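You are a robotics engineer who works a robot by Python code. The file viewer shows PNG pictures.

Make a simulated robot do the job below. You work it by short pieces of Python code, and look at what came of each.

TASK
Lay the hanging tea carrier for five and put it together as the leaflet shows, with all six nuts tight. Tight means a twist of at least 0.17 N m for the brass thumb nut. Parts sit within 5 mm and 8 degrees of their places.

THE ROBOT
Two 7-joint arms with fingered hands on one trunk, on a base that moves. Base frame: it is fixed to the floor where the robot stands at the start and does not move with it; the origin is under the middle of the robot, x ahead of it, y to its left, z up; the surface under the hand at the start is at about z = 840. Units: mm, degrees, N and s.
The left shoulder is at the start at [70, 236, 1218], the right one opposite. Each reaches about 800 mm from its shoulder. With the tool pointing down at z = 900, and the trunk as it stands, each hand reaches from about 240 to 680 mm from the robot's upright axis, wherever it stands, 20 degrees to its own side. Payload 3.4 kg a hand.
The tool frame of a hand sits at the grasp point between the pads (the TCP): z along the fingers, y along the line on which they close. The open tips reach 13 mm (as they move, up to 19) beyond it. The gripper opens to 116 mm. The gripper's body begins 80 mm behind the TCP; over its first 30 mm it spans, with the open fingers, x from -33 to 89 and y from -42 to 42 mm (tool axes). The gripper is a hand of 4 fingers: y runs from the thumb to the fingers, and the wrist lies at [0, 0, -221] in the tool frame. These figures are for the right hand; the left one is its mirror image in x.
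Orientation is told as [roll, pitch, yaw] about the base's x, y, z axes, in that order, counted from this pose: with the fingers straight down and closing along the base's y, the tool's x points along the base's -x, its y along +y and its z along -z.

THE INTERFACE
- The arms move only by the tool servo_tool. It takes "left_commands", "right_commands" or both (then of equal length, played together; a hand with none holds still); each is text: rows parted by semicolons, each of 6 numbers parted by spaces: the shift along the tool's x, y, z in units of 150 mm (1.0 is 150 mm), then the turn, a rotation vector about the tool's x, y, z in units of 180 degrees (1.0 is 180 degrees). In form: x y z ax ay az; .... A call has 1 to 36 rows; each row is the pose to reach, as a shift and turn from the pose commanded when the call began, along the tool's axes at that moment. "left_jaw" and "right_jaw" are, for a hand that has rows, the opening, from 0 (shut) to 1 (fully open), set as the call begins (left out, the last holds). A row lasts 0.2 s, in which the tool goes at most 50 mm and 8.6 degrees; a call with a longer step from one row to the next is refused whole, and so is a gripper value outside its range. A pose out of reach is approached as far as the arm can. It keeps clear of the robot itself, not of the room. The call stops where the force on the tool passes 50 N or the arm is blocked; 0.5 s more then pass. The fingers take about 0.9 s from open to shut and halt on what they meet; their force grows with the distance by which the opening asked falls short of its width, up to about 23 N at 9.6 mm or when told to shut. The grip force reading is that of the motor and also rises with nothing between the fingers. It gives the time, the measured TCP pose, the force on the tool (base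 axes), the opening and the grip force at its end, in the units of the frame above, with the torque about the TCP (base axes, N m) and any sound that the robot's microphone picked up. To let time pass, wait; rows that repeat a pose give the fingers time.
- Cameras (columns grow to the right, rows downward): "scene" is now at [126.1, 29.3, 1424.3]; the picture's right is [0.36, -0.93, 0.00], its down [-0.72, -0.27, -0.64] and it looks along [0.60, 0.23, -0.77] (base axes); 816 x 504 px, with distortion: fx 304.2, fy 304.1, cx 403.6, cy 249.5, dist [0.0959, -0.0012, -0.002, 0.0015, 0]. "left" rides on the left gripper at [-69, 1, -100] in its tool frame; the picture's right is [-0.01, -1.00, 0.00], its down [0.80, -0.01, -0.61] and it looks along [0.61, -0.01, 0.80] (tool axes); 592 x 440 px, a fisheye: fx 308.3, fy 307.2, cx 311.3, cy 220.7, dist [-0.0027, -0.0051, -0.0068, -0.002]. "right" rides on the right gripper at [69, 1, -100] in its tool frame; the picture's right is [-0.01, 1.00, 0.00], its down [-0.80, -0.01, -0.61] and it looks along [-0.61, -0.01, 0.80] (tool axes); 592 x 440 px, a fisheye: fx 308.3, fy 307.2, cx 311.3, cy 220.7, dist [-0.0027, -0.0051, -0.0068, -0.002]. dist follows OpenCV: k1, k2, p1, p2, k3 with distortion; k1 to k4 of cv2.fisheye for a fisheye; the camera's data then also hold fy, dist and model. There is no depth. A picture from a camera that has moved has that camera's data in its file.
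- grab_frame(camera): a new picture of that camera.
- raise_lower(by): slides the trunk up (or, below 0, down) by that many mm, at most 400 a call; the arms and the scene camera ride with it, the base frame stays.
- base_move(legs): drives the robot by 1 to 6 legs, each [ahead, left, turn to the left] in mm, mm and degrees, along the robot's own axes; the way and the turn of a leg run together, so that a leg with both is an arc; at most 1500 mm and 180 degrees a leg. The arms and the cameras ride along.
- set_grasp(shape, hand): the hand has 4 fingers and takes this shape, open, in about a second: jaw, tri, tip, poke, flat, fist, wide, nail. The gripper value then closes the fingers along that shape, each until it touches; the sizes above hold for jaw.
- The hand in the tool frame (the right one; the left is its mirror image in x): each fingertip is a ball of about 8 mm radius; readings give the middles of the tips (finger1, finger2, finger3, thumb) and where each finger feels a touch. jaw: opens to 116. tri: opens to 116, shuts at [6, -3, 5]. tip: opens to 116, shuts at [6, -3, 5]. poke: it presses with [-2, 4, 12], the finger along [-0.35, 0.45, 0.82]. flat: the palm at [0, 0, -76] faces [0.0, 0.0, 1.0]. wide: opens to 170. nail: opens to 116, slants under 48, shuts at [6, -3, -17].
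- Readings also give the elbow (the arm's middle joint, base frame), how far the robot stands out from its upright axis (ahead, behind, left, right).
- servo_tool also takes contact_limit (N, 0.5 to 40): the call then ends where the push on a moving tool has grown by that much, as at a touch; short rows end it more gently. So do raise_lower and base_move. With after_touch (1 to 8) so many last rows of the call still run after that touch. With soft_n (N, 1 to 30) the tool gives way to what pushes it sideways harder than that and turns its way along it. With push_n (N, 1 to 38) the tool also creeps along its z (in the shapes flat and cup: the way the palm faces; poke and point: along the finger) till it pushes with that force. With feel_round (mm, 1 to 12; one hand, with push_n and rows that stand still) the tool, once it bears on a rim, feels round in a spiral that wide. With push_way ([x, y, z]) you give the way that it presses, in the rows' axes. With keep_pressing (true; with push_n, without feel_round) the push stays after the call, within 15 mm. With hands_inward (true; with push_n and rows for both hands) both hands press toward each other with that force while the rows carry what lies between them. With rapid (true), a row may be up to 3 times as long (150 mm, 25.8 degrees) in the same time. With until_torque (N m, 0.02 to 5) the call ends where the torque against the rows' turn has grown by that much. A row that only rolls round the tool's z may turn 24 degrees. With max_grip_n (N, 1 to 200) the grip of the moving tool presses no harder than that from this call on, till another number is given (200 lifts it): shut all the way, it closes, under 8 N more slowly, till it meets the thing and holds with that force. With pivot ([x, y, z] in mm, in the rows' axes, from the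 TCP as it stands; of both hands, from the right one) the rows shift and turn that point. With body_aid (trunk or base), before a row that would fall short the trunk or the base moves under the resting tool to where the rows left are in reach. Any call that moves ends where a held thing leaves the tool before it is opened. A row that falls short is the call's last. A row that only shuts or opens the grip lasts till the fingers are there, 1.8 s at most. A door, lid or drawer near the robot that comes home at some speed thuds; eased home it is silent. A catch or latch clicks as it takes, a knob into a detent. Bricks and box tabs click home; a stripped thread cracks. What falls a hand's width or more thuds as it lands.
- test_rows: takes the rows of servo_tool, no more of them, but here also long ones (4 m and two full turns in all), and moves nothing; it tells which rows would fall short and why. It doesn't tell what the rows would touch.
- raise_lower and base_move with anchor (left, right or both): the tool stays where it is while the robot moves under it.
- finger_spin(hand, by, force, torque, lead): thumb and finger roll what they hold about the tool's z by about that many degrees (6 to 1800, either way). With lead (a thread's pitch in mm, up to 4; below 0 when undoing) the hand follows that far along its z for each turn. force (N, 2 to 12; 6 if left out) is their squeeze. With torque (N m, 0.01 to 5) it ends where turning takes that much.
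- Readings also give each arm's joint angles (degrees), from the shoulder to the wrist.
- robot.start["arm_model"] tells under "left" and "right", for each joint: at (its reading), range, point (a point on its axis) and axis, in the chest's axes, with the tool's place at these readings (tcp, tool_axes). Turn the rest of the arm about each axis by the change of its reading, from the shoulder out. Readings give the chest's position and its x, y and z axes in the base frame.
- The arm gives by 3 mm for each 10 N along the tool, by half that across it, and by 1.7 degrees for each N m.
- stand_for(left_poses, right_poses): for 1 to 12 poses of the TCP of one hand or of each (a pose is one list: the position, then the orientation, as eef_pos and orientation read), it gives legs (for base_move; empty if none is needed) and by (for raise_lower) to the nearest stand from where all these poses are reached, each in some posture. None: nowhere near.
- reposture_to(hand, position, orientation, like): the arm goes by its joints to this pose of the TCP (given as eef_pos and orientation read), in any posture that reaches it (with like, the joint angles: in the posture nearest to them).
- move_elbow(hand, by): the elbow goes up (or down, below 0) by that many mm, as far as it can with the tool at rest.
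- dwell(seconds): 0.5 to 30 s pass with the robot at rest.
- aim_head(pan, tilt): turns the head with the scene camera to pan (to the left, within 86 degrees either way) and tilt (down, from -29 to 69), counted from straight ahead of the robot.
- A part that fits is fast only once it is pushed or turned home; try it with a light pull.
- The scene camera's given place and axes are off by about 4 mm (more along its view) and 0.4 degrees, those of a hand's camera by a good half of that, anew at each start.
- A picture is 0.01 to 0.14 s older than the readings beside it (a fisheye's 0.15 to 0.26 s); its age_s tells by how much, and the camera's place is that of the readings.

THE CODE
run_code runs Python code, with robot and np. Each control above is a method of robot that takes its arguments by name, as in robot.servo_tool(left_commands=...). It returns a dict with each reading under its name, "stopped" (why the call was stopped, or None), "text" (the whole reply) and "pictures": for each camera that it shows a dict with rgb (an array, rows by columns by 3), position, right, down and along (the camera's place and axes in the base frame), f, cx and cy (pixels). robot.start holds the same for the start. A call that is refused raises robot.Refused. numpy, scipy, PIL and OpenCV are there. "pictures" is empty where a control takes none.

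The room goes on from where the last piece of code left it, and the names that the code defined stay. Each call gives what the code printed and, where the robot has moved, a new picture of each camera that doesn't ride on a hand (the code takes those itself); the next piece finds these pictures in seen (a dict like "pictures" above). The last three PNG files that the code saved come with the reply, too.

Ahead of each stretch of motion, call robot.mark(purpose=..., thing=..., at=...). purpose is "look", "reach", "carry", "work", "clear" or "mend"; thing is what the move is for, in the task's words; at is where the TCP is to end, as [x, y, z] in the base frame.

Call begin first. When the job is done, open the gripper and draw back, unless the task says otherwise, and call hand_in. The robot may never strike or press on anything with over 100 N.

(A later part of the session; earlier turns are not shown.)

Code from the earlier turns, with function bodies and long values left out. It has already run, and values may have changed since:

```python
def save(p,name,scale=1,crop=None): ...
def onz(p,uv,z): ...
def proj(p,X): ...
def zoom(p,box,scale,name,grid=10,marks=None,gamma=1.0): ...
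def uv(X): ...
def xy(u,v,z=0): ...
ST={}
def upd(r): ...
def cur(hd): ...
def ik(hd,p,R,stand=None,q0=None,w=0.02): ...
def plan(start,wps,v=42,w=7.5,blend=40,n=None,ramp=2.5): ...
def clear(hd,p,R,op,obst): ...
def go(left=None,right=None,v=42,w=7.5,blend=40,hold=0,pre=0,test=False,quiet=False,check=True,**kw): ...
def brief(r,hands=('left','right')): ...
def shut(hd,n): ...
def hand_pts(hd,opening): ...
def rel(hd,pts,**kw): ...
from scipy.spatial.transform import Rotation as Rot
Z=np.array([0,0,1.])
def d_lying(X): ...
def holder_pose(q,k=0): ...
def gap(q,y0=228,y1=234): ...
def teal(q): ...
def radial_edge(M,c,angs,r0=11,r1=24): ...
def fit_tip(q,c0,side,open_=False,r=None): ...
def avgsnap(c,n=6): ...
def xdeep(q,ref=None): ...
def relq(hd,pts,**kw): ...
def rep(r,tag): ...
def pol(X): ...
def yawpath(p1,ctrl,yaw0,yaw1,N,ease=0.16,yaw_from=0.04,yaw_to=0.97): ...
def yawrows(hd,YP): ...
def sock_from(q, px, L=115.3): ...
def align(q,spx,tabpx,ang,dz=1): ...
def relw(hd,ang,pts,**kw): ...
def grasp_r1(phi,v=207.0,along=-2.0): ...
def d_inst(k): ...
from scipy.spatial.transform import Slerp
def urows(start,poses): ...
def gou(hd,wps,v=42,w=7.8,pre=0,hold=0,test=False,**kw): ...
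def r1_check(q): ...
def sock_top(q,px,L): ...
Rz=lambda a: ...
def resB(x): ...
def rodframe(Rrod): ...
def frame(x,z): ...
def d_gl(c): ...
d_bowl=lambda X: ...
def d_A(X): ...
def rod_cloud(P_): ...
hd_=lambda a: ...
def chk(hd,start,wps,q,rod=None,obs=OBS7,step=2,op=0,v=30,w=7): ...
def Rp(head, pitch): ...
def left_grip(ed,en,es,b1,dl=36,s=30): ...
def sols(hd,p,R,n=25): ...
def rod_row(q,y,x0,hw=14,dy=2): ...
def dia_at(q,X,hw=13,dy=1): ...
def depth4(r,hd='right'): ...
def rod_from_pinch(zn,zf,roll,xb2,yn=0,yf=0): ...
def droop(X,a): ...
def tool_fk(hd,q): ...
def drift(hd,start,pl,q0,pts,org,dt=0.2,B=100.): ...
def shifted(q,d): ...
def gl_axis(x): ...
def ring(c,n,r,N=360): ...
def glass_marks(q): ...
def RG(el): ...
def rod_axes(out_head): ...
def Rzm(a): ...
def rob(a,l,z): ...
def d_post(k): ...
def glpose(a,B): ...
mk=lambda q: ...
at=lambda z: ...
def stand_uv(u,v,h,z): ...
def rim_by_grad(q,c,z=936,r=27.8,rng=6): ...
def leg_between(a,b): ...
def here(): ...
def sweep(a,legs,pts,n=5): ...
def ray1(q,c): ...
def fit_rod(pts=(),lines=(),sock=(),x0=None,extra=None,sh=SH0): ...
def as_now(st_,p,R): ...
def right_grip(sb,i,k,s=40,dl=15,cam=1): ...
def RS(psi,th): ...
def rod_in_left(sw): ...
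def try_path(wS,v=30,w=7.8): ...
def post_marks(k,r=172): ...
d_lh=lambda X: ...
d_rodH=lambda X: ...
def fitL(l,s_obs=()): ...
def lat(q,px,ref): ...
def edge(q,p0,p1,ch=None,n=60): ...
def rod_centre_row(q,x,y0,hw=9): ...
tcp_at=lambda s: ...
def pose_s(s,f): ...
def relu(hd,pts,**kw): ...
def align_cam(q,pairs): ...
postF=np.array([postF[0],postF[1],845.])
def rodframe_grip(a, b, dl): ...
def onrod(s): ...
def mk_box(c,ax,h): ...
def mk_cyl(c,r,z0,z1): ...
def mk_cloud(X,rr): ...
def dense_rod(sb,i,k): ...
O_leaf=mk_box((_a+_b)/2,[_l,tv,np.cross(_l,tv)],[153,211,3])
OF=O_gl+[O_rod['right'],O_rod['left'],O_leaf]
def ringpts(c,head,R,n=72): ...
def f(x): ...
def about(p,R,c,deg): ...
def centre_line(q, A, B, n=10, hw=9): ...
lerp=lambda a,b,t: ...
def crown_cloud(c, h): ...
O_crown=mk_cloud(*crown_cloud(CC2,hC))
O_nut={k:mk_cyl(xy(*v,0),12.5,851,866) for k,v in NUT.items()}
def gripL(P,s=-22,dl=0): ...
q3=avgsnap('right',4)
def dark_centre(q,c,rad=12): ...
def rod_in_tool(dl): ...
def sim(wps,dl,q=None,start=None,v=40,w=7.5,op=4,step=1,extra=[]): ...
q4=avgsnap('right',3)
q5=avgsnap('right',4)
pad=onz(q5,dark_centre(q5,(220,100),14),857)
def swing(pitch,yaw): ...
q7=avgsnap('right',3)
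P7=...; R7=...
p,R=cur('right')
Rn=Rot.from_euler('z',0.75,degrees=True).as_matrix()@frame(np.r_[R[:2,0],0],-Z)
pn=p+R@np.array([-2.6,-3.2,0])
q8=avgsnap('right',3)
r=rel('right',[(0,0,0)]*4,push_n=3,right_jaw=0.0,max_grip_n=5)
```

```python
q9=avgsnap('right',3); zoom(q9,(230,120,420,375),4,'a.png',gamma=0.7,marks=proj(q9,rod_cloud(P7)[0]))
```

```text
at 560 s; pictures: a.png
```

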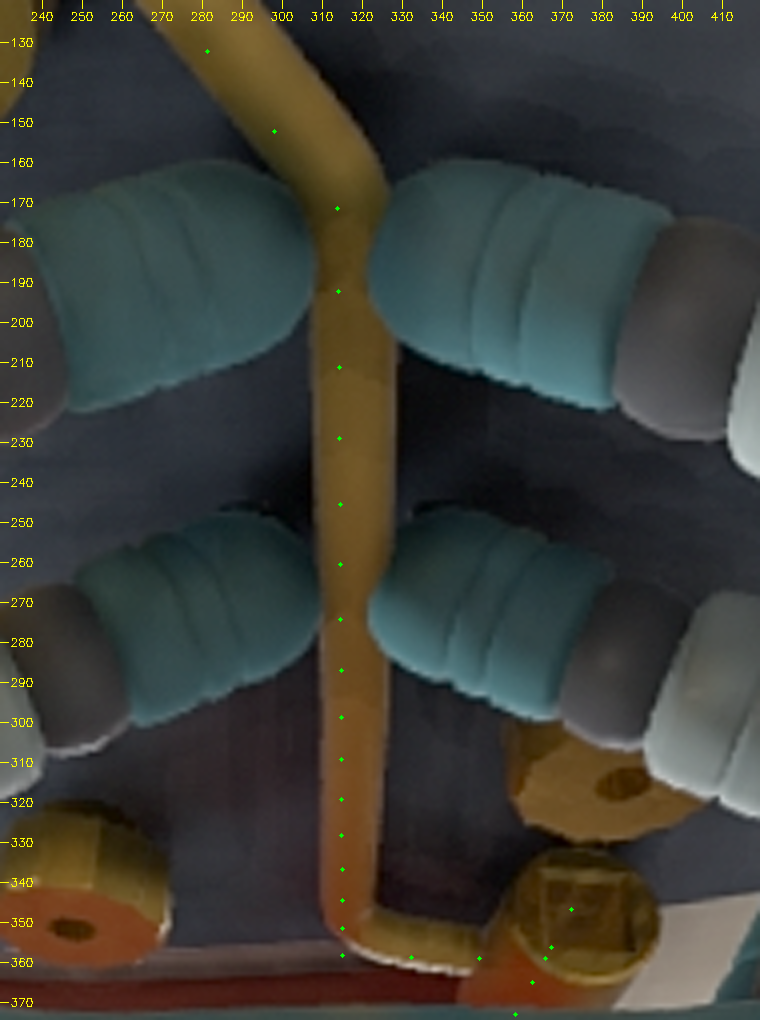

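```python
p,R=cur('right'); Rn=R@Rot.from_euler('y',-2.0,degrees=True).as_matrix()
print('x axis z-comp',Rn[2,0]); 
if Rn[2,0]>R[2,0]: Rn=R@Rot.from_euler('y',2.0,degrees=True).as_matrix()
tipc=p+R@np.array([0,0,-17.2]); tipc[2]=863.2; pn=tipc-Rn@np.array([0,0,-17.2])
pl=[(p,R)]+plan((p,R),[(pn,Rn)],v=4,ramp=1)
r=upd(robot.servo_tool(right_commands=urows((p,R),pl),right_jaw=11/116)); brief(r,['right']); print(r['right_fingertips'])
r=shut('right',8); print(r.get('right_touch'))
```

```text
x axis z-comp -0.03489949670250097
right pos [634.3, 232.4, 846.3] rpy [0.0, -2.1, -89.2] F [0.4, -0.5, -0.6] T [-0.02, -0.01, 0.0] w 10.8 gf 0.0 q [60, 50, -65, 68, 70, -85, 32]
  t 561.8 chest z 1198.1 []
[[18.9, 13.5, -16.8], [-19.1, 13.4, -16.9], [-18.7, -12.9, -16.9], [18.9, -13.1, -18.0]]
right pos [632.6, 231.8, 846.5] rpy [0.0, -2.1, -89.2] F [1.3, 0.3, 2.1] T [-0.03, 0.04, 0.02] w 1.5 gf 5.0 q [60, 50, -65, 68, 70, -85, 32]
  t 562.9 chest z 1198.2 ['right_touch: [[18.9, 1.9, -14.5], [-18.5, 2.7, -13.8], [-18.3, -1.5, -12.2], [18.4, -3.7, -13.6]]']
  tips [[18.9, 6.6, -18.6], [-19.1, 6.5, -19.2], [-18.7, -7.3, -19.0], [19.0, -7.8, -18.5]]
[[18.9, 1.9, -14.5], [-18.5, 2.7, -13.8], [-18.3, -1.5, -12.2], [18.4, -3.7, -13.6]]
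at 563 s; pictures: scene
```

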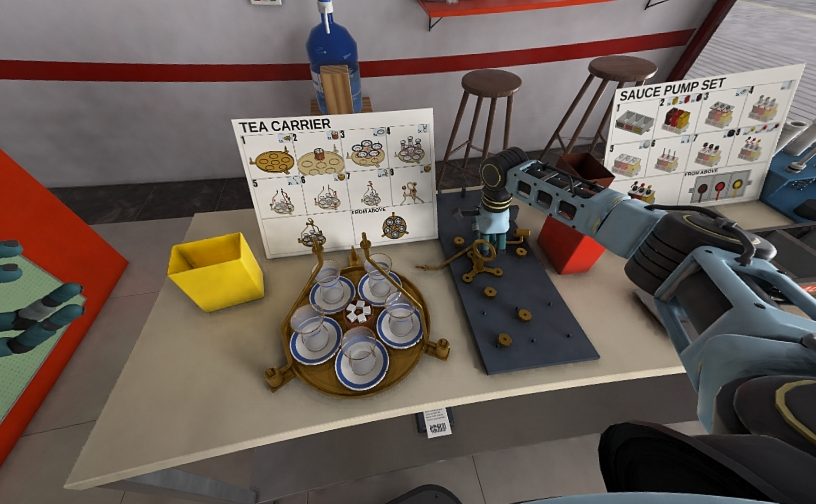

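```python
q10=avgsnap('right',3); zoom(q10,(230,120,420,375),4,'a.png',gamma=0.6,marks=proj(q10,rod_cloud(P7)[0]))
```

```text
at 563 s; pictures: a.png
```

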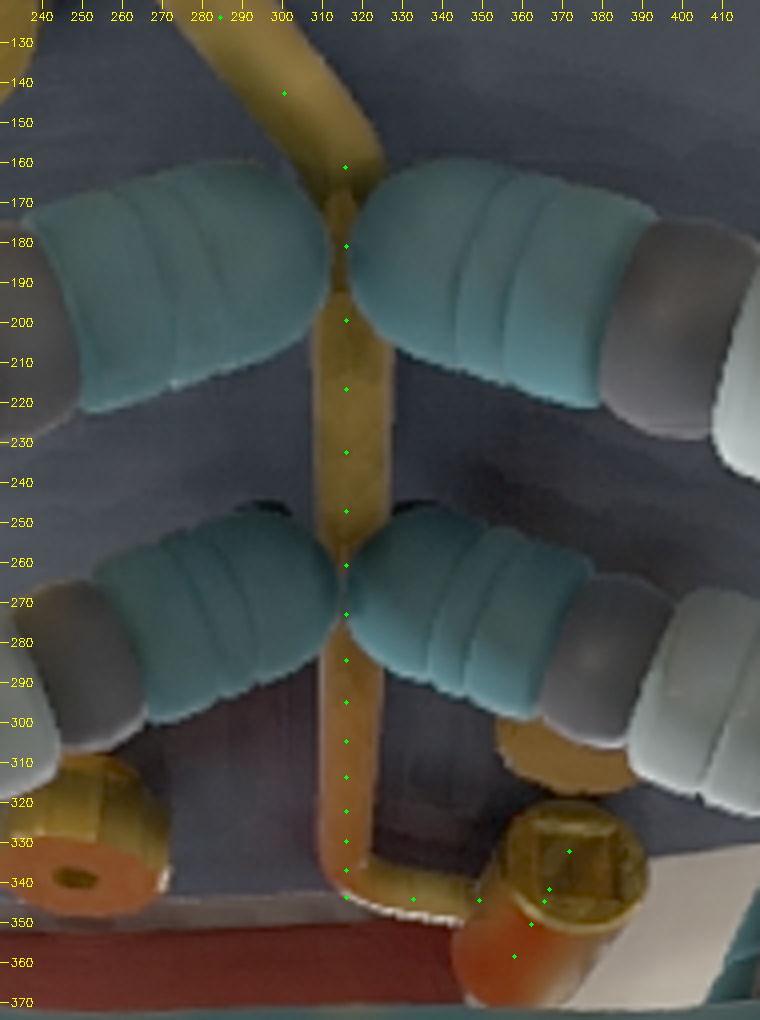

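```python
p,R=cur('right'); Rn=frame(np.r_[R[:2,0],0],-Z); tipc=p+R@np.array([-3,0,-17.2]); tipc[2]=859.3; pn=tipc-Rn@np.array([0,0,-17.2])
pl=[(p,R)]+plan((p,R),[(pn,Rn)],v=3.5,ramp=1)
r=upd(robot.servo_tool(right_commands=urows((p,R),pl),right_jaw=11/116)); brief(r,['right'])
r=rel('right',[(0,0,0)]*3,push_n=5); print(r.get('right_mean force'))
r=rel('right',[(0,0,0)]*2,push_n=5,right_jaw=0.0,max_grip_n=14); print(r['right_fingertips'],r.get('right_touch'),r.get('right_mean force'))
```

```text
right pos [633.5, 229.9, 841.3] rpy [0.0, -0.3, -89.2] F [-0.1, 1.3, 0.4] T [0.0, -0.02, 0.0] w 11.5 gf 0.0 q [59, 51, -64, 67, 72, -84, 31]
  t 564.6 chest z 1198.1 []
right pos [634.2, 230.1, 842.0] rpy [0.0, -0.1, -89.1] F [0.2, 0.0, 4.9] T [0.02, 0.01, 0.05] w 11.5 gf 0.1 q [59, 51, -64, 67, 72, -83, 30]
  t 565.5 chest z 1196.7 ['right_touch: [[20.0, 9.9, -8.8], [-17.4, 10.7, -9.3], [-17.7, -10.1, -9.9], [19.6, -10.3, -9.1]]']
[0.19, -0.1, 3.26]
right pos [633.8, 229.4, 840.1] rpy [-0.1, -0.1, -89.1] F [0.1, 0.0, 3.5] T [0.0, 0.05, 0.04] w 4.0 gf 13.7 q [59, 51, -64, 66, 72, -83, 30]
  t 566.6 chest z 1196.6 ['right_touch: [[18.9, 4.4, -17.7], [-19.4, 3.7, -18.2], [-19.2, -3.1, -17.7], [19.4, -3.1, -17.9]]']
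[[18.7, 8.8, -18.7], [-19.5, 9.1, -19.4], [-19.1, -8.6, -19.0], [19.0, -8.4, -19.1]] [[18.9, 4.4, -17.7], [-19.4, 3.7, -18.2], [-19.2, -3.1, -17.7], [19.4, -3.1, -17.9]] [-0.77, 0.57, 5.03]
at 567 s; pictures: scene
```

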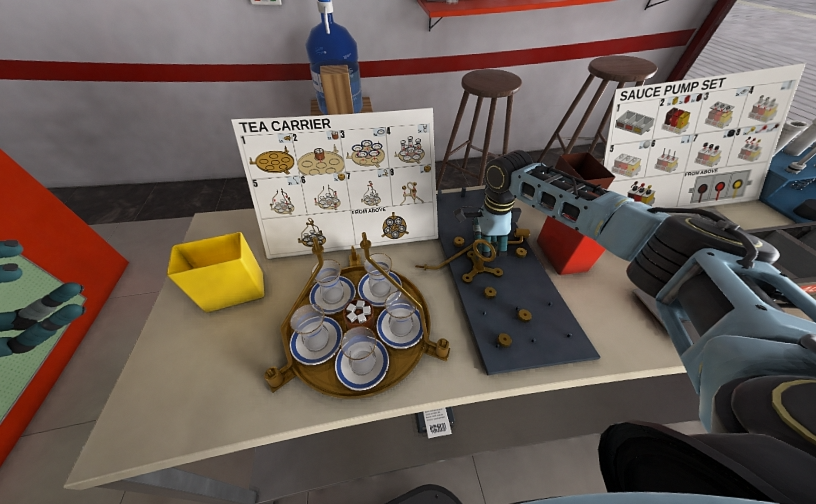

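```python
q11=avgsnap('right',3); zoom(q11,(170,60,420,375),3.3,'a.png',gamma=0.6,grid=20)
pad=onz(q11,dark_centre(q11,proj(q11,pad)[0],15),857); print(np.round(uv(pad),1))
dl_=[onz(q11,c,856.5) for c,w_,d in centre_line(q11,P7['b1']+(P7['b2']-P7['b1'])*0.08,P7['b1']+(P7['b2']-P7['b1'])*0.3,4,22)]
print([np.round(uv(a),1) for a in dl_])
dd=(P7['b2']-P7['b1']); dd[2]=0; dd/=np.linalg.norm(dd); a0=np.mean(dl_,0); pv=xy(345,42,855)
for yaw in(5,6,7,8):
    Q=Rot.from_euler('z',yaw,degrees=True).as_matrix(); a1=pv+Q@(a0-pv); d1=Q@dd; print(yaw,'off',round(float(np.cross(d1,pad-a1)[2]),1),'along',round(float(d1@(pad-(pv+Q@(P7['b1']-pv)))),1))
```

```text
[300.3 183.  857. ]
[array([328.6, 172.6, 856.5]), array([324.5, 180.6, 856.5]), array([320.5, 188.5, 856.5])]
5 off 7.6 along 30.2
6 off 5.1 along 29.5
7 off 2.7 along 28.7
8 off 0.2 along 27.9
at 567 s; pictures: a.png
```

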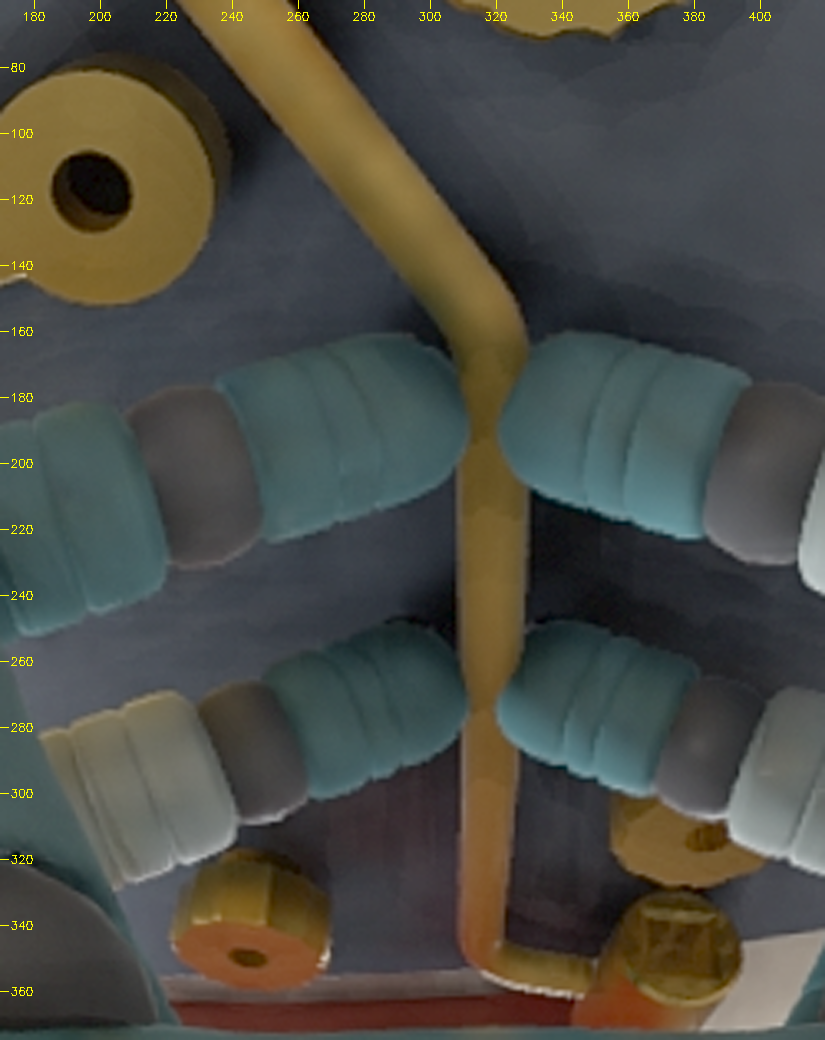

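```python
p0,R0=cur('right'); ax=-R0[:,1] if np.cross(R0[:,1],R0[:,0])[2]<0 else R0[:,1]
pl=[swing(2.6,0),swing(4.7,0.8),swing(4.9,4.6),swing(4.4,7.8),swing(3.0,7.8)]
assert pl[2][0][2]>p0[2]+5
robot.mark(purpose='mend',thing='third rod (prop it on the crown for a safe grip)',at=[float(v) for v in pl[-1][0]])
r=upd(robot.servo_tool(right_commands=urows((p0,R0),pl))); brief(r,['right']); print(r['right_fingertips'])
```

```text
right pos [622.5, 225.6, 843.6] rpy [0.1, 3.2, -81.2] F [1.0, -0.8, 1.7] T [-0.03, 0.0, 0.0] w 3.6 gf 13.9 q [56, 55, -62, 71, 75, -82, 22]
  t 568.0 chest z 1197.0 ['right_touch: [[18.3, 4.1, -18.5], [-19.2, 4.0, -17.7], [-19.3, -2.8, -18.1], [19.3, -3.0, -17.3]]']
[[18.7, 8.8, -18.7], [-19.5, 9.1, -19.4], [-19.2, -8.5, -17.5], [19.0, -8.4, -19.1]]
at 568 s; pictures: scene
```

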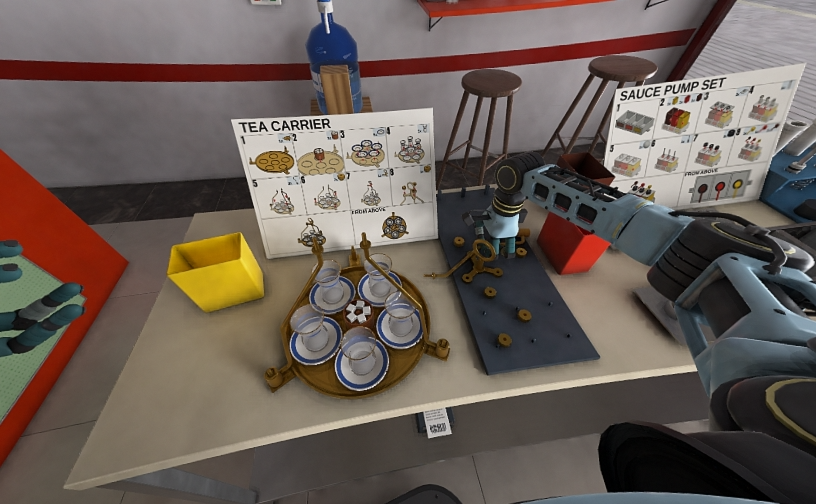

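```python
q12=avgsnap('right',3); zoom(q12,(120,20,420,375),3,'a.png',gamma=0.6,grid=20); s12=avgsnap('scene',3); zoom(s12,(410,190,545,300),8,'b.png',gamma=0.7)
```

```text
at 568 s; pictures: a.png, b.png
```

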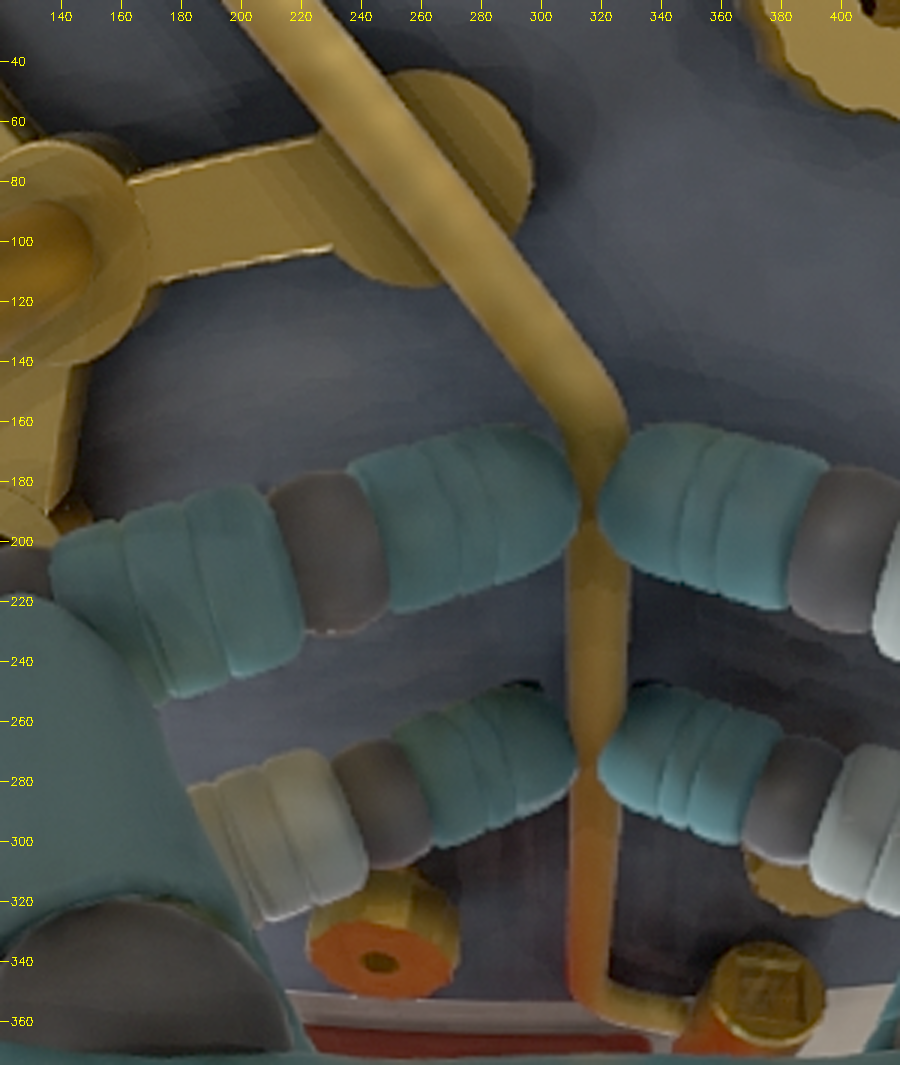

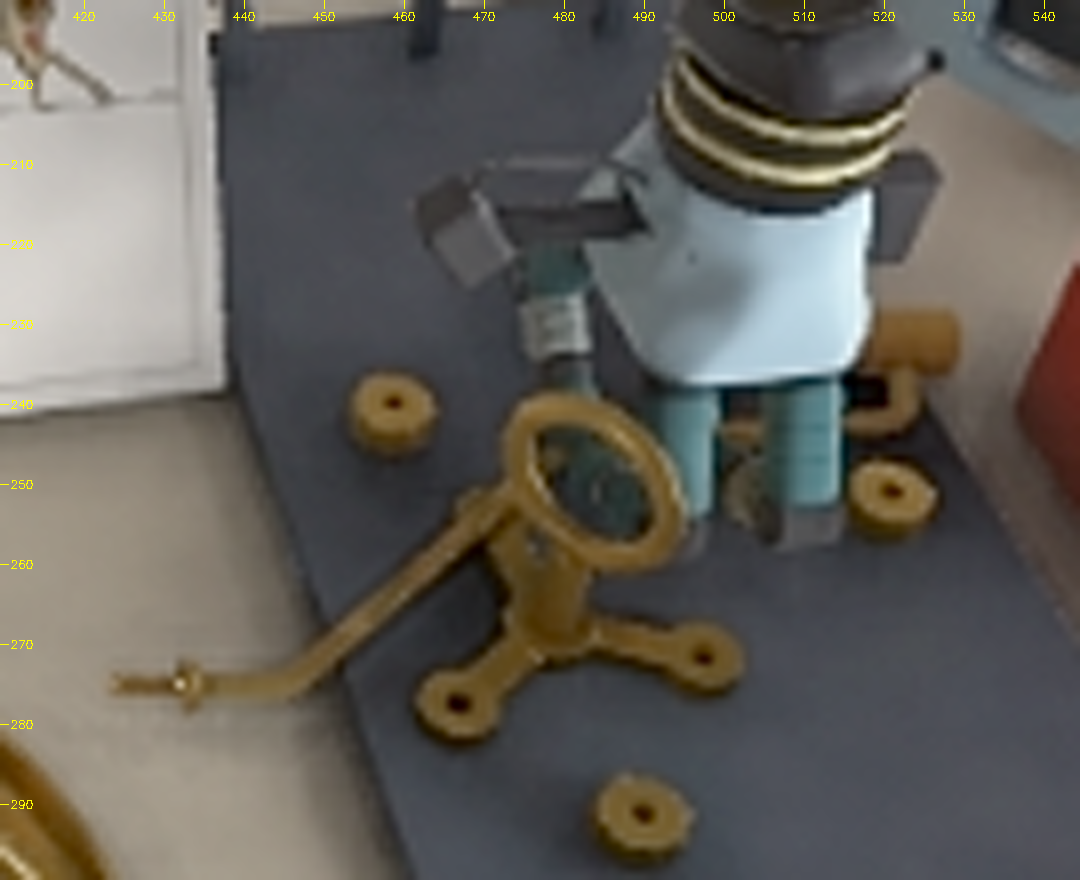

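```python
r=rel('right',[(0,0,0),(0,0,0)],right_jaw=12/116); print(r['right_fingertips'])
```

```text
right pos [621.9, 223.9, 842.0] rpy [-0.1, 3.0, -81.2] F [0.3, 0.7, -0.6] T [0.01, -0.01, 0.01] w 10.8 gf 0.2 q [56, 55, -62, 71, 75, -82, 22]
  t 569.4 chest z 1196.9 []
[[19.1, 13.9, -17.0], [-19.1, 12.5, -18.1], [-19.3, -13.6, -16.6], [19.0, -14.2, -16.8]]
at 569 s; pictures: scene
```

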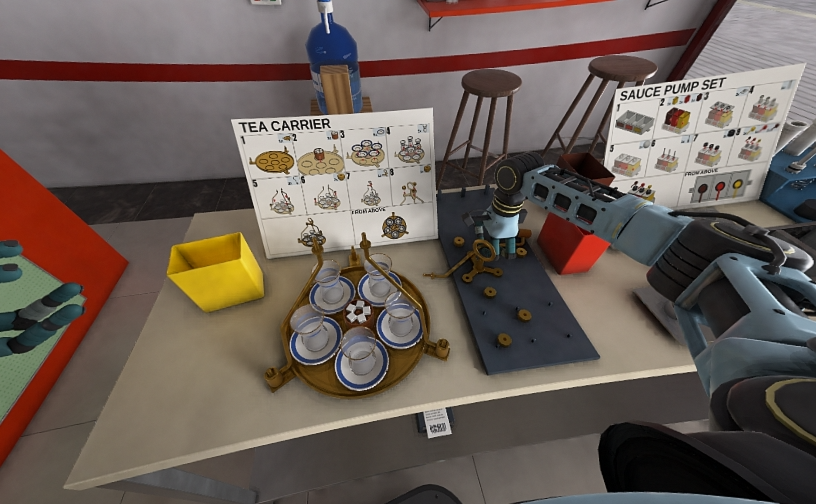

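```python
q13=avgsnap('right',4); zoom(q13,(120,20,420,375),3,'a.png',gamma=0.6,grid=20); s13=avgsnap('scene',4); zoom(s13,(410,190,545,300),8,'b.png',gamma=0.7)
```

```text
at 569 s; pictures: a.png, b.png
```

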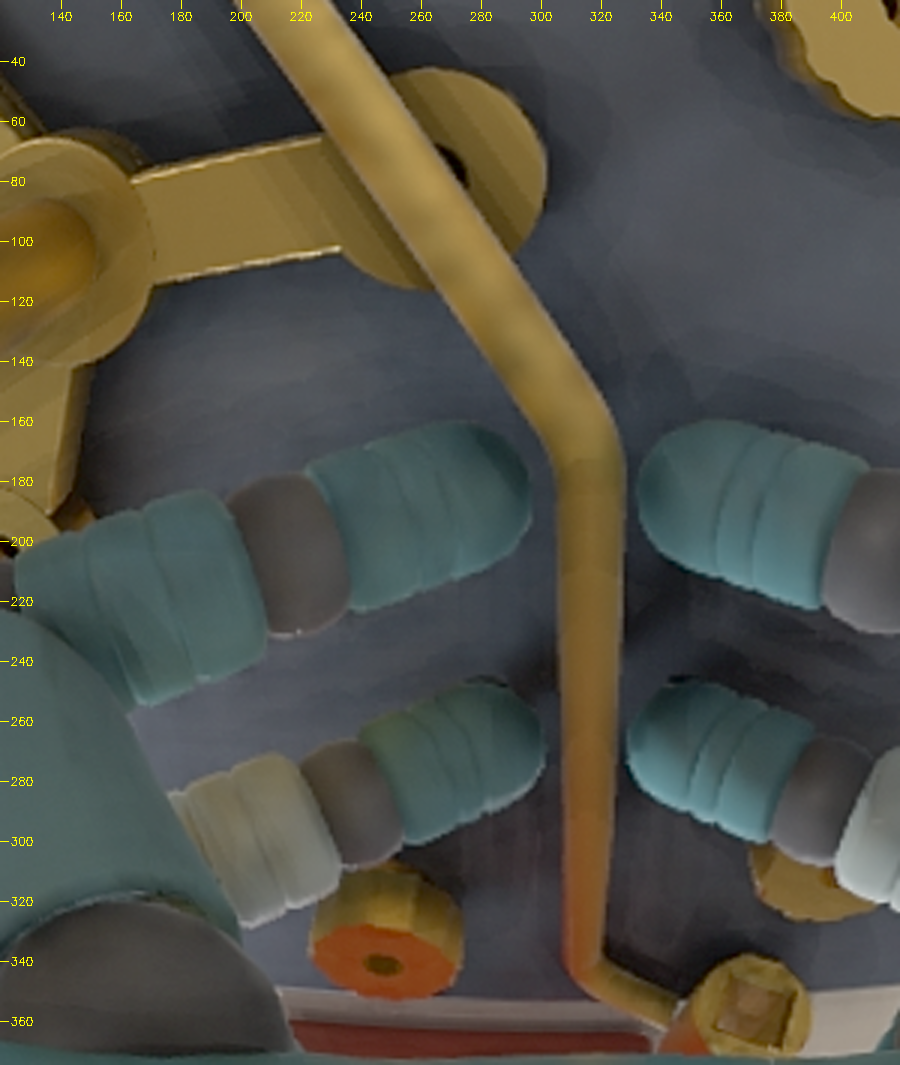

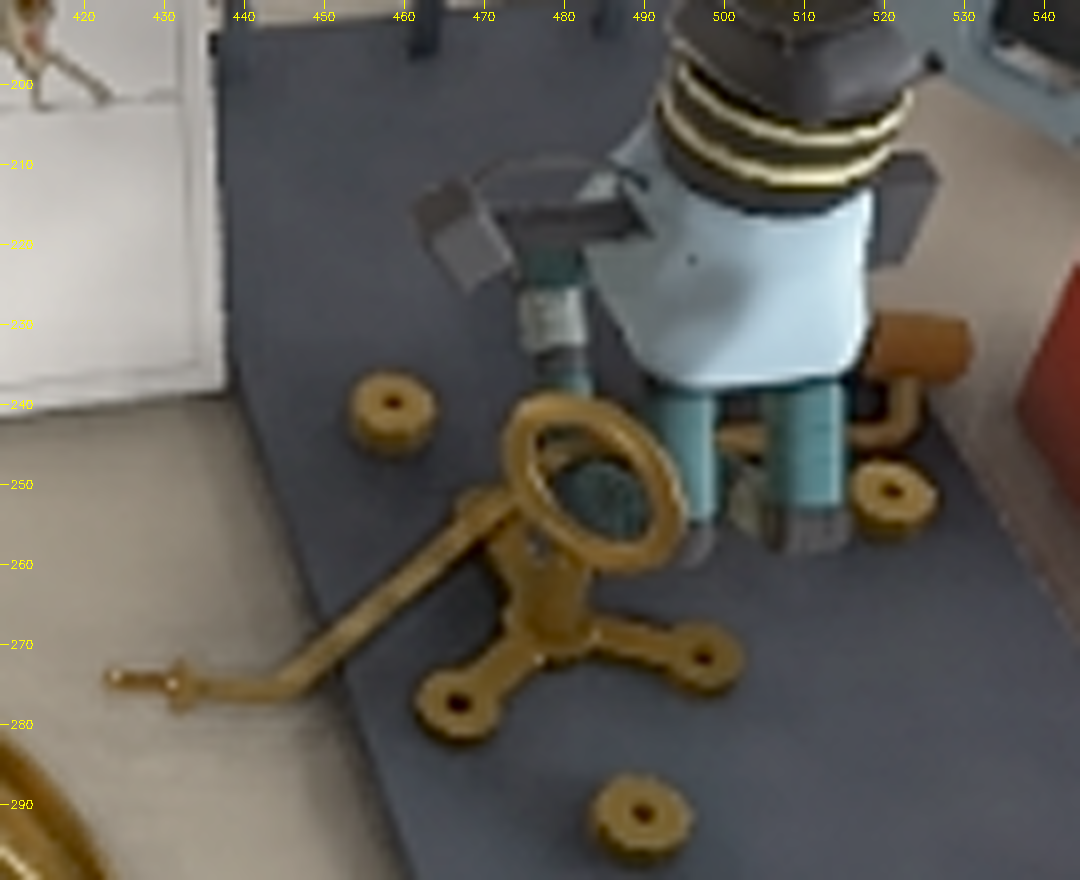

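```python
def on_toolx(q,px,xt):
    p,R=q['tcp']; d=R.T@ray1(q,px); o=R.T@(np.array(q['position'])-p); return o+d*(xt-o[0])/d[0]
print('knuckle',np.round(on_toolx(q7,(103,238),19),1),np.round(on_toolx(q7,(527,228),19),1),'mid',np.round(on_toolx(q7,(203,207),19),1),np.round(on_toolx(q7,(426,205),19),1))
print('tip-shape knuckle',np.round(on_toolx(q3,(162,220),19),1),np.round(on_toolx(q3,(472,210),19),1))
Q=Rot.from_euler('z',7.8,degrees=True).as_matrix(); PA2={k:pv+Q@(v-pv) for k,v in P7.items()}; PA2['b1'][2]=864; PA2['f1'][2]=855; PA2['b2'][2]=853
L13=[]
for key,t0,t1 in[(('f1','b1'),0.1,0.5),(('f1','b1'),0.72,0.85),(('b1','b2'),0.04,0.1)]:
    for c,w_,d in centre_line(q13,lerp(*key,t0),lerp(*key,t1),4,17): L13.append((q13,key,c,0.2)); print(key,np.round(c,1),round(w_*d/308,2),end='|')
L13+=[(q13,('b1','b2'),(216,20),0.3),(q13,('b1','b2'),(256.5,80),0.3),(q13,('f0','f1'),(335,352.5),0.4)]
def ex(P,R):
    a=P['b1']+(P['b2']-P['b1'])*0.31
    return [(P['f1'][2]-854.3)*2,(a[2]-860.5)*3,((P['sb']*0.45+P['st']*0.55)[2]-861.5)*2]
x0=np.r_[PA2['sb'],Rot.from_matrix(Q@R7).as_rotvec()]
x13,P13,R13,res=fit_rod([(q13,'st',(371,357),0.6)],L13,x0=x0,extra=ex); print('\n',np.round(res,1))
for k in P13: print(k,np.round(uv(P13[k]),1))
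p,R=cur('right'); print([np.round(R.T@(P13[k]-p),1) for k in('b1','f1','st','sb')]); print('plane',np.round(R.T@R13,2))
```

```text
knuckle [ 19.  -60.9 -44.2] [ 19.   65.2 -41.5] mid [ 19.  -31.9 -29.7] [ 19.   33.8 -29.7]
tip-shape knuckle [ 19.  -43.3 -35.8] [ 19.   48.6 -32.2]
('f1', 'b1') [314.1 340.2] 6.73|('f1', 'b1') [314.  325.6] 6.2|('f1', 'b1') [314.9 308.4] 6.36|('f1', 'b1') [315.5 287.7] 6.23|('f1', 'b1') [316. 244.] 6.21|('f1', 'b1') [316.1 233.6] 6.28|('f1', 'b1') [316.4 222.6] 6.34|('f1', 'b1') [316.2 210.9] 6.24|('b1', 'b2') [303.9 150.2] 6.75|('b1', 'b2') [299.6 142.8] 6.64|('b1', 'b2') [294.9 135.6] 6.47|('b1', 'b2') [289.8 128.7] 6.73|
 [-0.7  0.5 -1.2  0.  -0.9  0.4  0.8  0.1 -0.1  0.1 -0.5 -1.3 -0.5 -0.2 -0.6  2.6  0.2  2.3 -3.5  0.3  2.2]
sb [341.4  23.  859.8]
st [345.5  54.3 864.9]
f0 [343.7  40.6 862.7]
f1 [316.3  45.8 852.6]
b1 [316.5 158.5 865.2]
b2 [249.  261.7 850.3]
col [252.7 290.2 855. ]
tip [255.5 311.6 858.5]
[array([ 26.7,   1.8, -21.9]), array([-86.4,   0.5, -15.1]), array([-77.6,  29.6, -27.1]), array([-109.1,   25.2,  -23.6])]
plane [[ 0.2 -0.1  1. ]
 [-0.9 -0.4  0.1]
 [ 0.3 -0.9 -0.1]]
at 569 s; pictures: none, as the robot has not moved
```

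```python
def hand_nail(hd,yb):
    out=[]
    def seg(a,b,ra,rb,n=5):
        for t in np.linspace(0,1,n): out.append(np.r_[np.array(a)*(1-t)+np.array(b)*t,ra*(1-t)+rb*t])
    ky=56+0.75*(yb-9.5)
    for sx in(-19,19):
        for sy in(-1,1):
            kn=(sx,sy*ky,-44); seg((sx,sy*27,-78),kn,13,12,6); seg(kn,(sx,sy*yb,-17),11,8.3,8)
    H=hand_pts(hd,0); return np.vstack([np.array(out),H[H[:,2]<-80]])
def clearN(hd,p,R,yb,obst):
    H=hand_nail(hd,yb); P=p+H[:,:3]@R.T; return np.array([(f(P)-H[:,3]).min() for f in obst])
def gripN(s0,s1,dl):
    p,R=rodframe_grip(onrod(s0),onrod(s1),dl); return p+(4.6+17.7)*R[:,2],R
for dl in(10,15,20,25,30):
    p,R=gripN(-43,-5,dl); out=[]
    for dz in(0,18,22,26,54):
        q,e=ik('right',postF+p+dz*Z,R,None,[46,18,-33,42,126,-83,-18]); c=clearN('right',postF+p+dz*Z,R,9.5,OF); c2=clearN('right',postF+p+dz*Z,R,14,OF)
        out.append((dz,int(c[2]),int(c2[2]),int(c[7]),int(q[3]),int(q[5]),round(e)))
    print(dl,out)
print('regrip on the diagonal')
for s0 in(6,14,22):
  for dl in(15,25):
    p,R=gripN(s0,s0+38,dl); q,e=ik('right',postF+p,R,None,[46,18,-33,42,126,-83,-18]); print(s0,dl,np.round(clearN('right',postF+p,R,9.5,OF)[[2,5,7]]),np.round(clearN('right',postF+p,R,16,OF)[[2,5,7]]),np.round(q),round(e))
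print(ST['left_joint angles'],np.round(uv(cur('left')[0])),np.round(cur('left')[1],2))
```

```text
10 [(0, -20, -22, 42, 43, -80, 0), (18, -4, -4, 52, 48, -78, 0), (22, 0, 0, 55, 49, -78, 0), (26, 3, 3, 57, 50, -78, 0), (54, 31, 31, 72, 55, -76, 0)]
15 [(0, -20, -22, 29, 29, -88, 0), (18, -3, -4, 39, 37, -86, 0), (22, 0, 0, 42, 38, -86, 0), (26, 4, 3, 44, 39, -85, 0), (54, 32, 31, 59, 46, -83, 0)]
20 [(0, -19, -21, 17, 11, -96, 5), (18, -3, -3, 27, 12, -97, 0), (22, 0, 0, 29, 18, -95, 0), (26, 4, 4, 31, 22, -95, 0), (54, 32, 32, 47, 34, -91, 0)]
25 [(0, -16, -19, 4, 11, -98, 15), (18, -2, -3, 14, 11, -99, 11), (22, 1, 0, 17, 11, -99, 10), (26, 5, 4, 19, 11, -100, 9), (54, 33, 32, 34, 11, -101, 2)]
30 [(0, -12, -15, -6, 11, -100, 25), (18, -2, -2, 3, 11, -101, 21), (22, 1, 1, 5, 11, -102, 20), (26, 5, 5, 7, 11, -102, 19), (54, 33, 33, 22, 11, -104, 13)]
regrip on the diagonal
6 15 [-1. 87. 98.] [-4. 87. 98.] [ 42.  24. -33.  66. 116. -75. -34.] 0
6 25 [ 4. 92. 90.] [ 1. 92. 90.] [ 50.  22. -38.  58. 114. -83. -34.] 0
14 15 [  5.  80. 106.] [  2.  80. 106.] [ 41.  25. -32.  69. 116. -74. -32.] 0
14 25 [10. 86. 98.] [ 7. 86. 98.] [ 49.  23. -37.  62. 114. -83. -32.] 0
22 15 [ 11.  75. 113.] [  7.  75. 113.] [ 40.  26. -32.  72. 116. -74. -31.] 0
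22 25 [ 16.  80. 106.] [ 13.  80. 106.] [ 49.  24. -37.  65. 114. -82. -30.] 0
[-2.2, 54.5, 15.2, 103.6, 141.0, -71.9, -71.2] [ 118.  762. 1122.] [[ 0.8 -0.   0.6]
 [ 0.6  0.  -0.8]
 [-0.   1.   0. ]]
at 569 s; pictures: none, as the robot has not moved
```

```python
for dl in(16,20,24,28):
    p,R=gripN(-42,-4,dl); st=cur('right')
    sl=Slerp([0,1],Rot.from_matrix([st[1],R]))
    pl=[(st[0]+50*Z,st[1]),(xy(320,190,990),sl(0.45).as_matrix()),(xy(312,330,1030),R),(postF+p+54*Z,R),(postF+p+24*Z,R)]
    t=robot.test_rows(right_commands=urows(st,pl)); print(dl,t['text'][:400])
```

```text
16 every row is in reach
right fingertips at the last pose, as now bent (base frame): [[568.0, 556.0, 998.0], [573.0, 555.0, 961.0], [549.0, 545.0, 957.0], [543.0, 544.0, 995.0]]
20 every row is in reach
right fingertips at the last pose, as now bent (base frame): [[568.0, 556.0, 998.0], [573.0, 556.0, 961.0], [549.0, 544.0, 957.0], [543.0, 543.0, 995.0]]
24 right hand would fall short: row 3, 5 (row 3: joint 6 at its end (1 is at the shoulder); short by 23.0 mm and 8.0 degrees; the last pose is in reach with the trunk moved by -50.0 mm; with body_aid the robot looks for a place from which the rows are in reach)
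right fingertips at the last pose, as now bent (base frame): [[567.0, 557.0, 998.0], [572.0, 557.0, 961.0], [550.0, 544.0, 957.0], [544.0, 54
28 right hand would fall short: row 3, 4, 5 (row 3: joint 6 at its end (1 is at the shoulder); short by 53.0 mm and 18.0 degrees; the last pose is in reach with the trunk moved by -100.0 mm; with body_aid the robot looks for a place from which the rows are in reach)
right fingertips at the last pose, as now bent (base frame): [[566.0, 558.0, 998.0], [572.0, 557.0, 961.0], [550.0, 543.0, 957.0], [544.
at 569 s; pictures: scene
```

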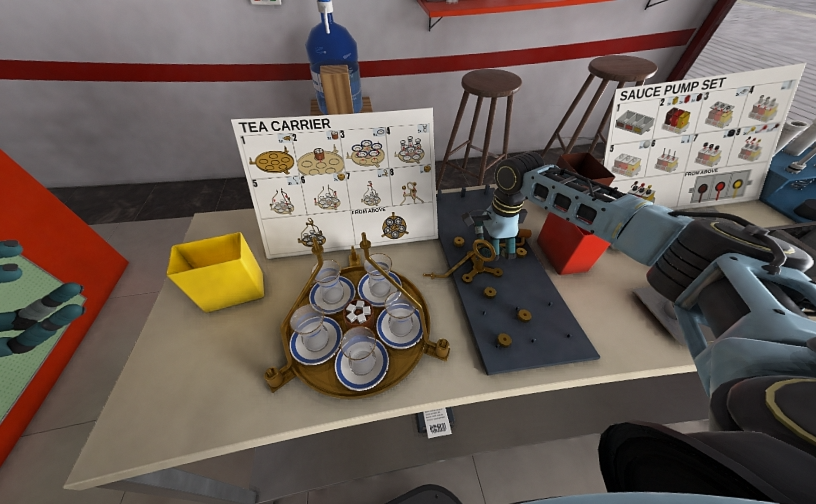

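```python
p,R=cur('right'); pA,RA=gripL(P13,-23); RA=frame(np.r_[RA[:2,0],np.tan(np.radians(5.3))],-Z)
up=xy(343,137,896)
print([np.round(clearN('right',a,R,14,[O_crown])) for a in(p,p+12*Z,p+24*Z)],np.round(clear('right',up,RA,116,[O_crown,O_nut['E'],O_nut['F'],O_leaf])))
robot.mark(purpose='reach',thing='third rod',at=[float(v) for v in pA])
r=go(right=[(p+26*Z,R,10),(up,RA)],v=20)
r=upd(robot.raise_lower(by=-100,anchor='right')); brief(r)
r=upd(robot.set_grasp(shape='tip',hand='right'))
r=go(right=[(pA+19*Z,RA)],v=9,pre=3,right_jaw=15/116); print(r['right_fingertips'])
```

```text
[array([10.]), array([8.]), array([8.])] [14. 46. 65. 82.]
right pos [647.7, 232.9, 898.1] rpy [0.0, 5.2, -81.7] F [0.1, -0.6, 0.4] T [-0.01, 0.0, -0.01] w 11.4 gf 0.0 q [63, 52, -60, 65, 76, -89, 20]
  t 571.0 chest z 1196.9 []
left pos [337.1, 818.6, 1024.2] rpy [90.3, -0.2, -145.0] F [-0.7, -0.6, 0.2] T [0.0, 0.01, 0.02] w 51.8 gf 0.1 q [-2, 54, 15, 104, 141, -72, -71]
right pos [647.7, 233.3, 898.9] rpy [0.2, 5.2, -81.8] F [0.0, -0.7, 0.2] T [0.02, 0.03, -0.03] w 11.4 gf 0.0 q [74, 53, -58, 67, 78, -101, 22]
  t 573.1 chest z 1097.4 []
right pos [622.9, 226.2, 885.5] rpy [0.2, 5.2, -81.8] F [-0.5, 0.1, 0.8] T [0.0, 0.02, -0.02] w 14.4 gf 0.0 q [69, 59, -57, 77, 81, -99, 25]
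  t 578.0 chest z 1097.4 []
[[19.4, 14.8, 5.0], [-19.4, 14.7, 5.1], [-19.0, -15.0, 3.6], [19.3, -15.2, 5.0]]
at 578 s; pictures: scene
```

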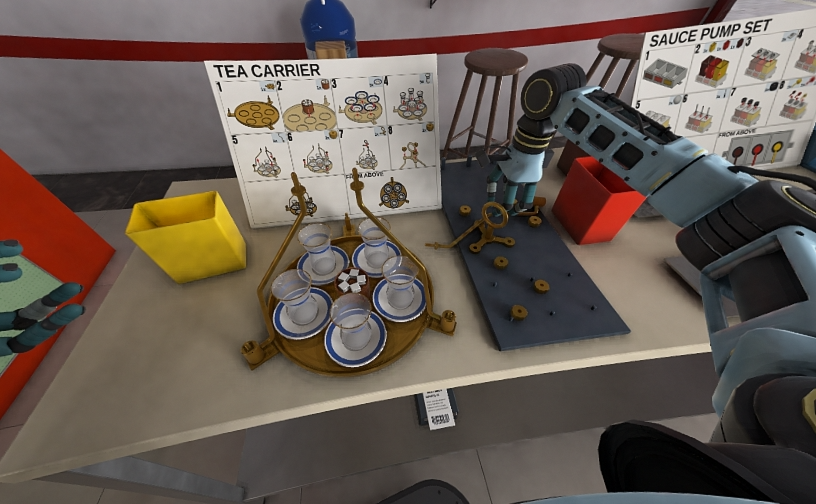

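```python
q14=avgsnap('right',4); zoom(q14,(150,20,420,375),3,'a.png',gamma=0.6,grid=20,marks=proj(q14,rod_cloud(P13)[0])); s14=avgsnap('scene',4); save(s14,'b.png',1.5)
```

```text
at 578 s; pictures: a.png, b.png
```

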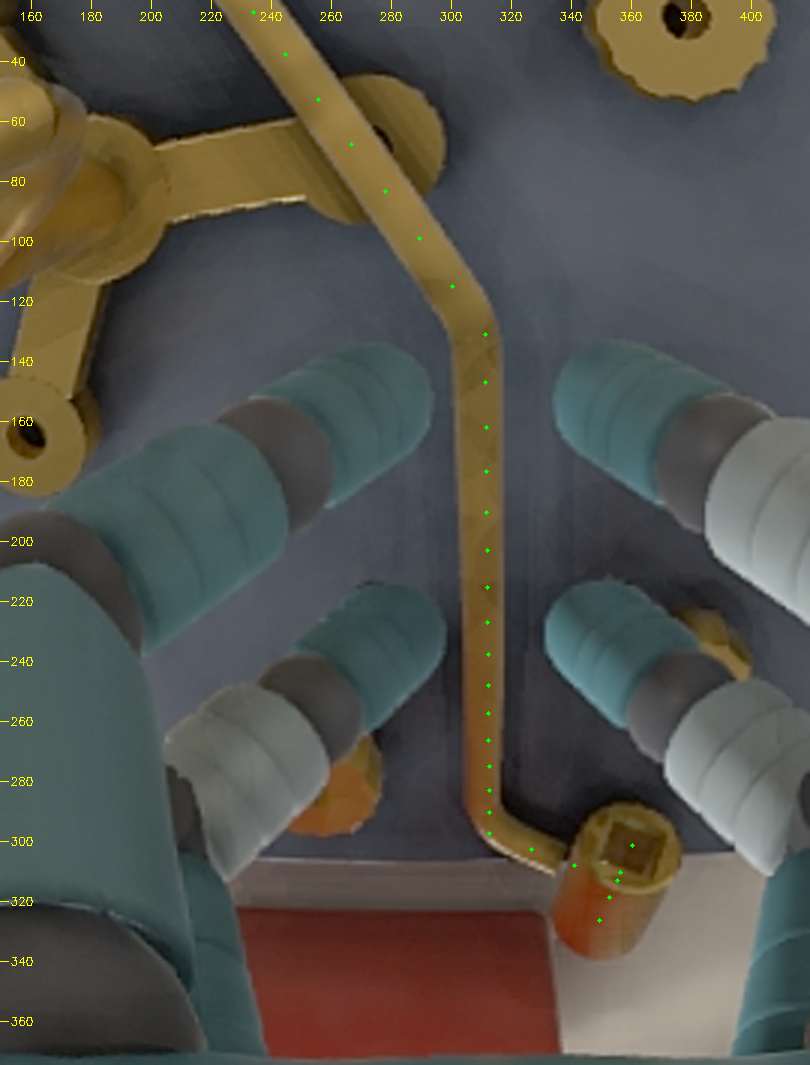

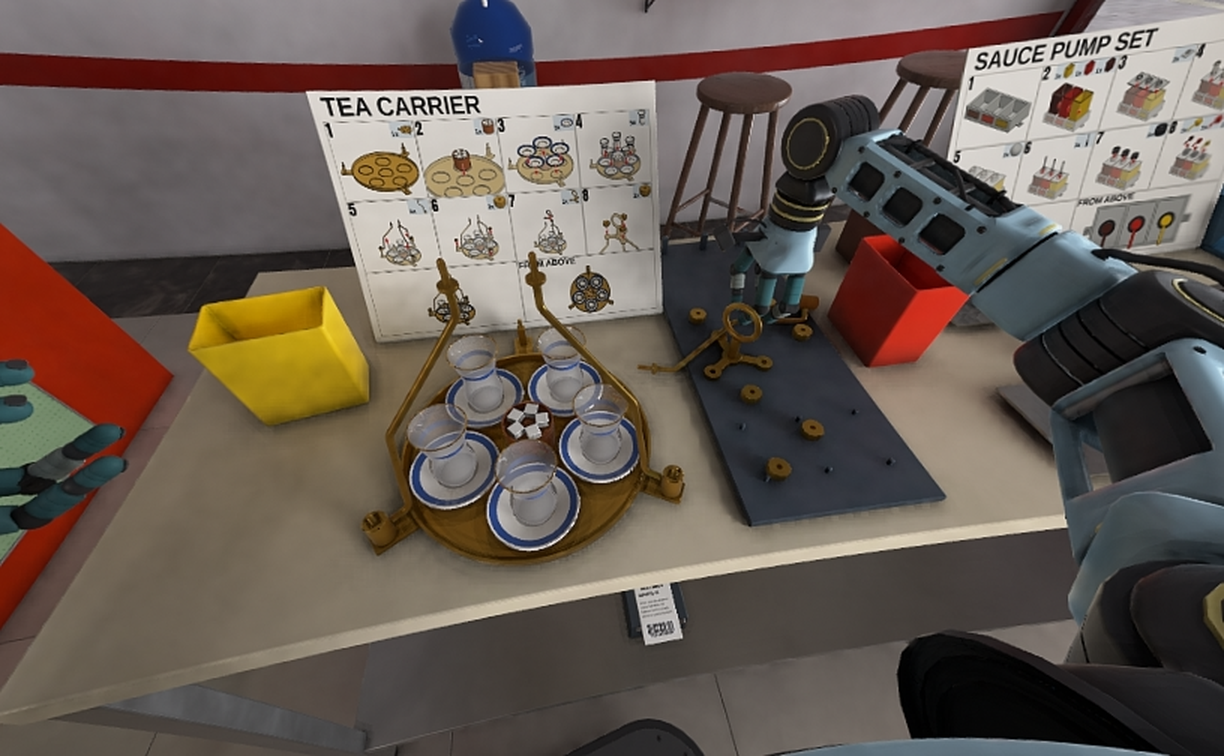

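```python
p,R=cur('right'); pn=p+R@np.array([-0.3,-2.1,0]); pn=pn+R[:,2]*0; tgt=pA+R[:,1]*(-2.1+(R[:,1]@(p-pA))); tgt[2]=866.8
print(np.round(uv(tgt),1),np.round(uv(pA),1))
r=go(right=[(tgt,RA)],v=7)
r=shut('right',3); print(r.get('right_touch'),depth4(r))
```

```text
[314.2 135.1 866.8] [316.4 135.1 867.2]
right pos [621.7, 225.8, 866.9] rpy [-0.2, 5.5, -82.2] F [0.2, -0.2, 0.6] T [0.02, -0.04, 0.02] w 14.4 gf 0.0 q [67, 59, -58, 77, 81, -97, 25]
  t 579.6 chest z 1097.4 []
right pos [621.9, 226.0, 866.4] rpy [-0.3, 5.5, -82.2] F [0.3, -0.2, 0.1] T [-0.04, 0.03, 0.0] w 2.7 gf 3.1 q [67, 59, -58, 77, 81, -97, 25]
  t 580.9 chest z 1097.4 ['right_touch: [[19.1, 3.9, 4.3], [-18.9, 3.1, 3.4], [-19.7, -3.5, 2.8], [19.2, -3.1, 4.6]]']
  tips [[19.5, 9.3, 4.6], [-19.2, 10.5, 5.2], [-19.6, -10.3, 4.5], [19.3, -8.9, 5.2]]
[[19.1, 3.9, 4.3], [-18.9, 3.1, 3.4], [-19.7, -3.5, 2.8], [19.2, -3.1, 4.6]] [0.24, 2.22]
at 581 s; pictures: scene
```

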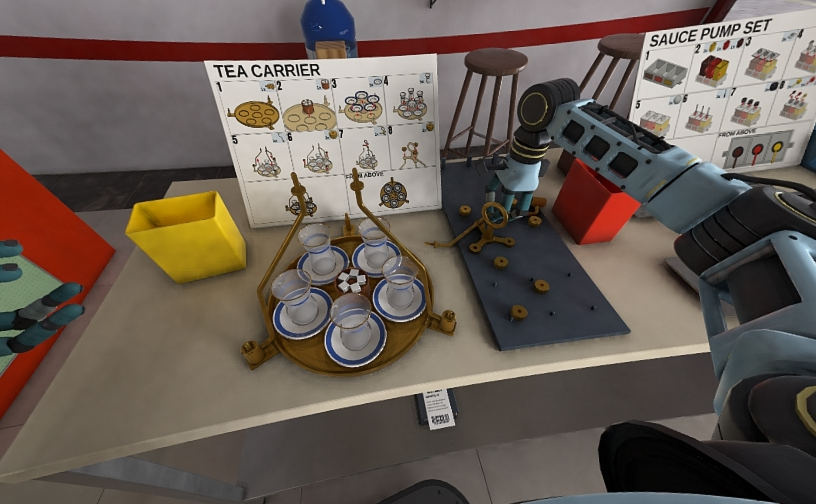

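```python
q15=avgsnap('right',5); zoom(q15,(260,110,400,365),4.2,'a.png',gamma=0.6,marks=proj(q15,rod_cloud(P13)[0]))
def gaps(q,rows_=((150,162),(226,238))):
    im=np.asarray(q['rgb']).astype(float); g=im[...,0]-im[...,2]; out=[]
    for y0,y1 in rows_:
        ws=[]
        for y in range(y0,y1+1):
            v=g[y,296:332]; lo=np.median(np.r_[v[:4],v[-4:]]); hi=v.max(); t=np.clip((v-lo)/(hi-lo),0,1); xs=np.linspace(0,len(v)-1,(len(v)-1)*10+1); m=np.interp(xs,np.arange(len(v)),t)>0.4
            ws.append((m.sum()/10,296+xs[m].mean()))
        out.append(np.round(min(ws),1).tolist())
    return out
def widths(q,rows_=((185,205),(262,285))):
    im=np.asarray(q['rgb']).astype(float); g=im[...,0]-im[...,2]; out=[]
    for y0,y1 in rows_:
        ws=[]
        for y in range(y0,y1+1):
            v=g[y,298:331]; lo=np.median(np.r_[v[:3],v[-3:]]); hi=np.sort(v)[-6:].mean(); ws.append(np.clip((v-lo)/(hi-lo),0,1).sum())
        out.append(round(float(np.mean(ws)),2))
    return out
print(gaps(q15),gaps(q5),widths(q15),widths(q5),widths(q4))
```

```text
[[15.2, 315.4], [12.0, 315.4]] [[9.4, 311.0], [9.6, 312.6]] [15.78, 12.96] [15.52, 12.71] [14.92, 12.49]
at 581 s; pictures: a.png
```

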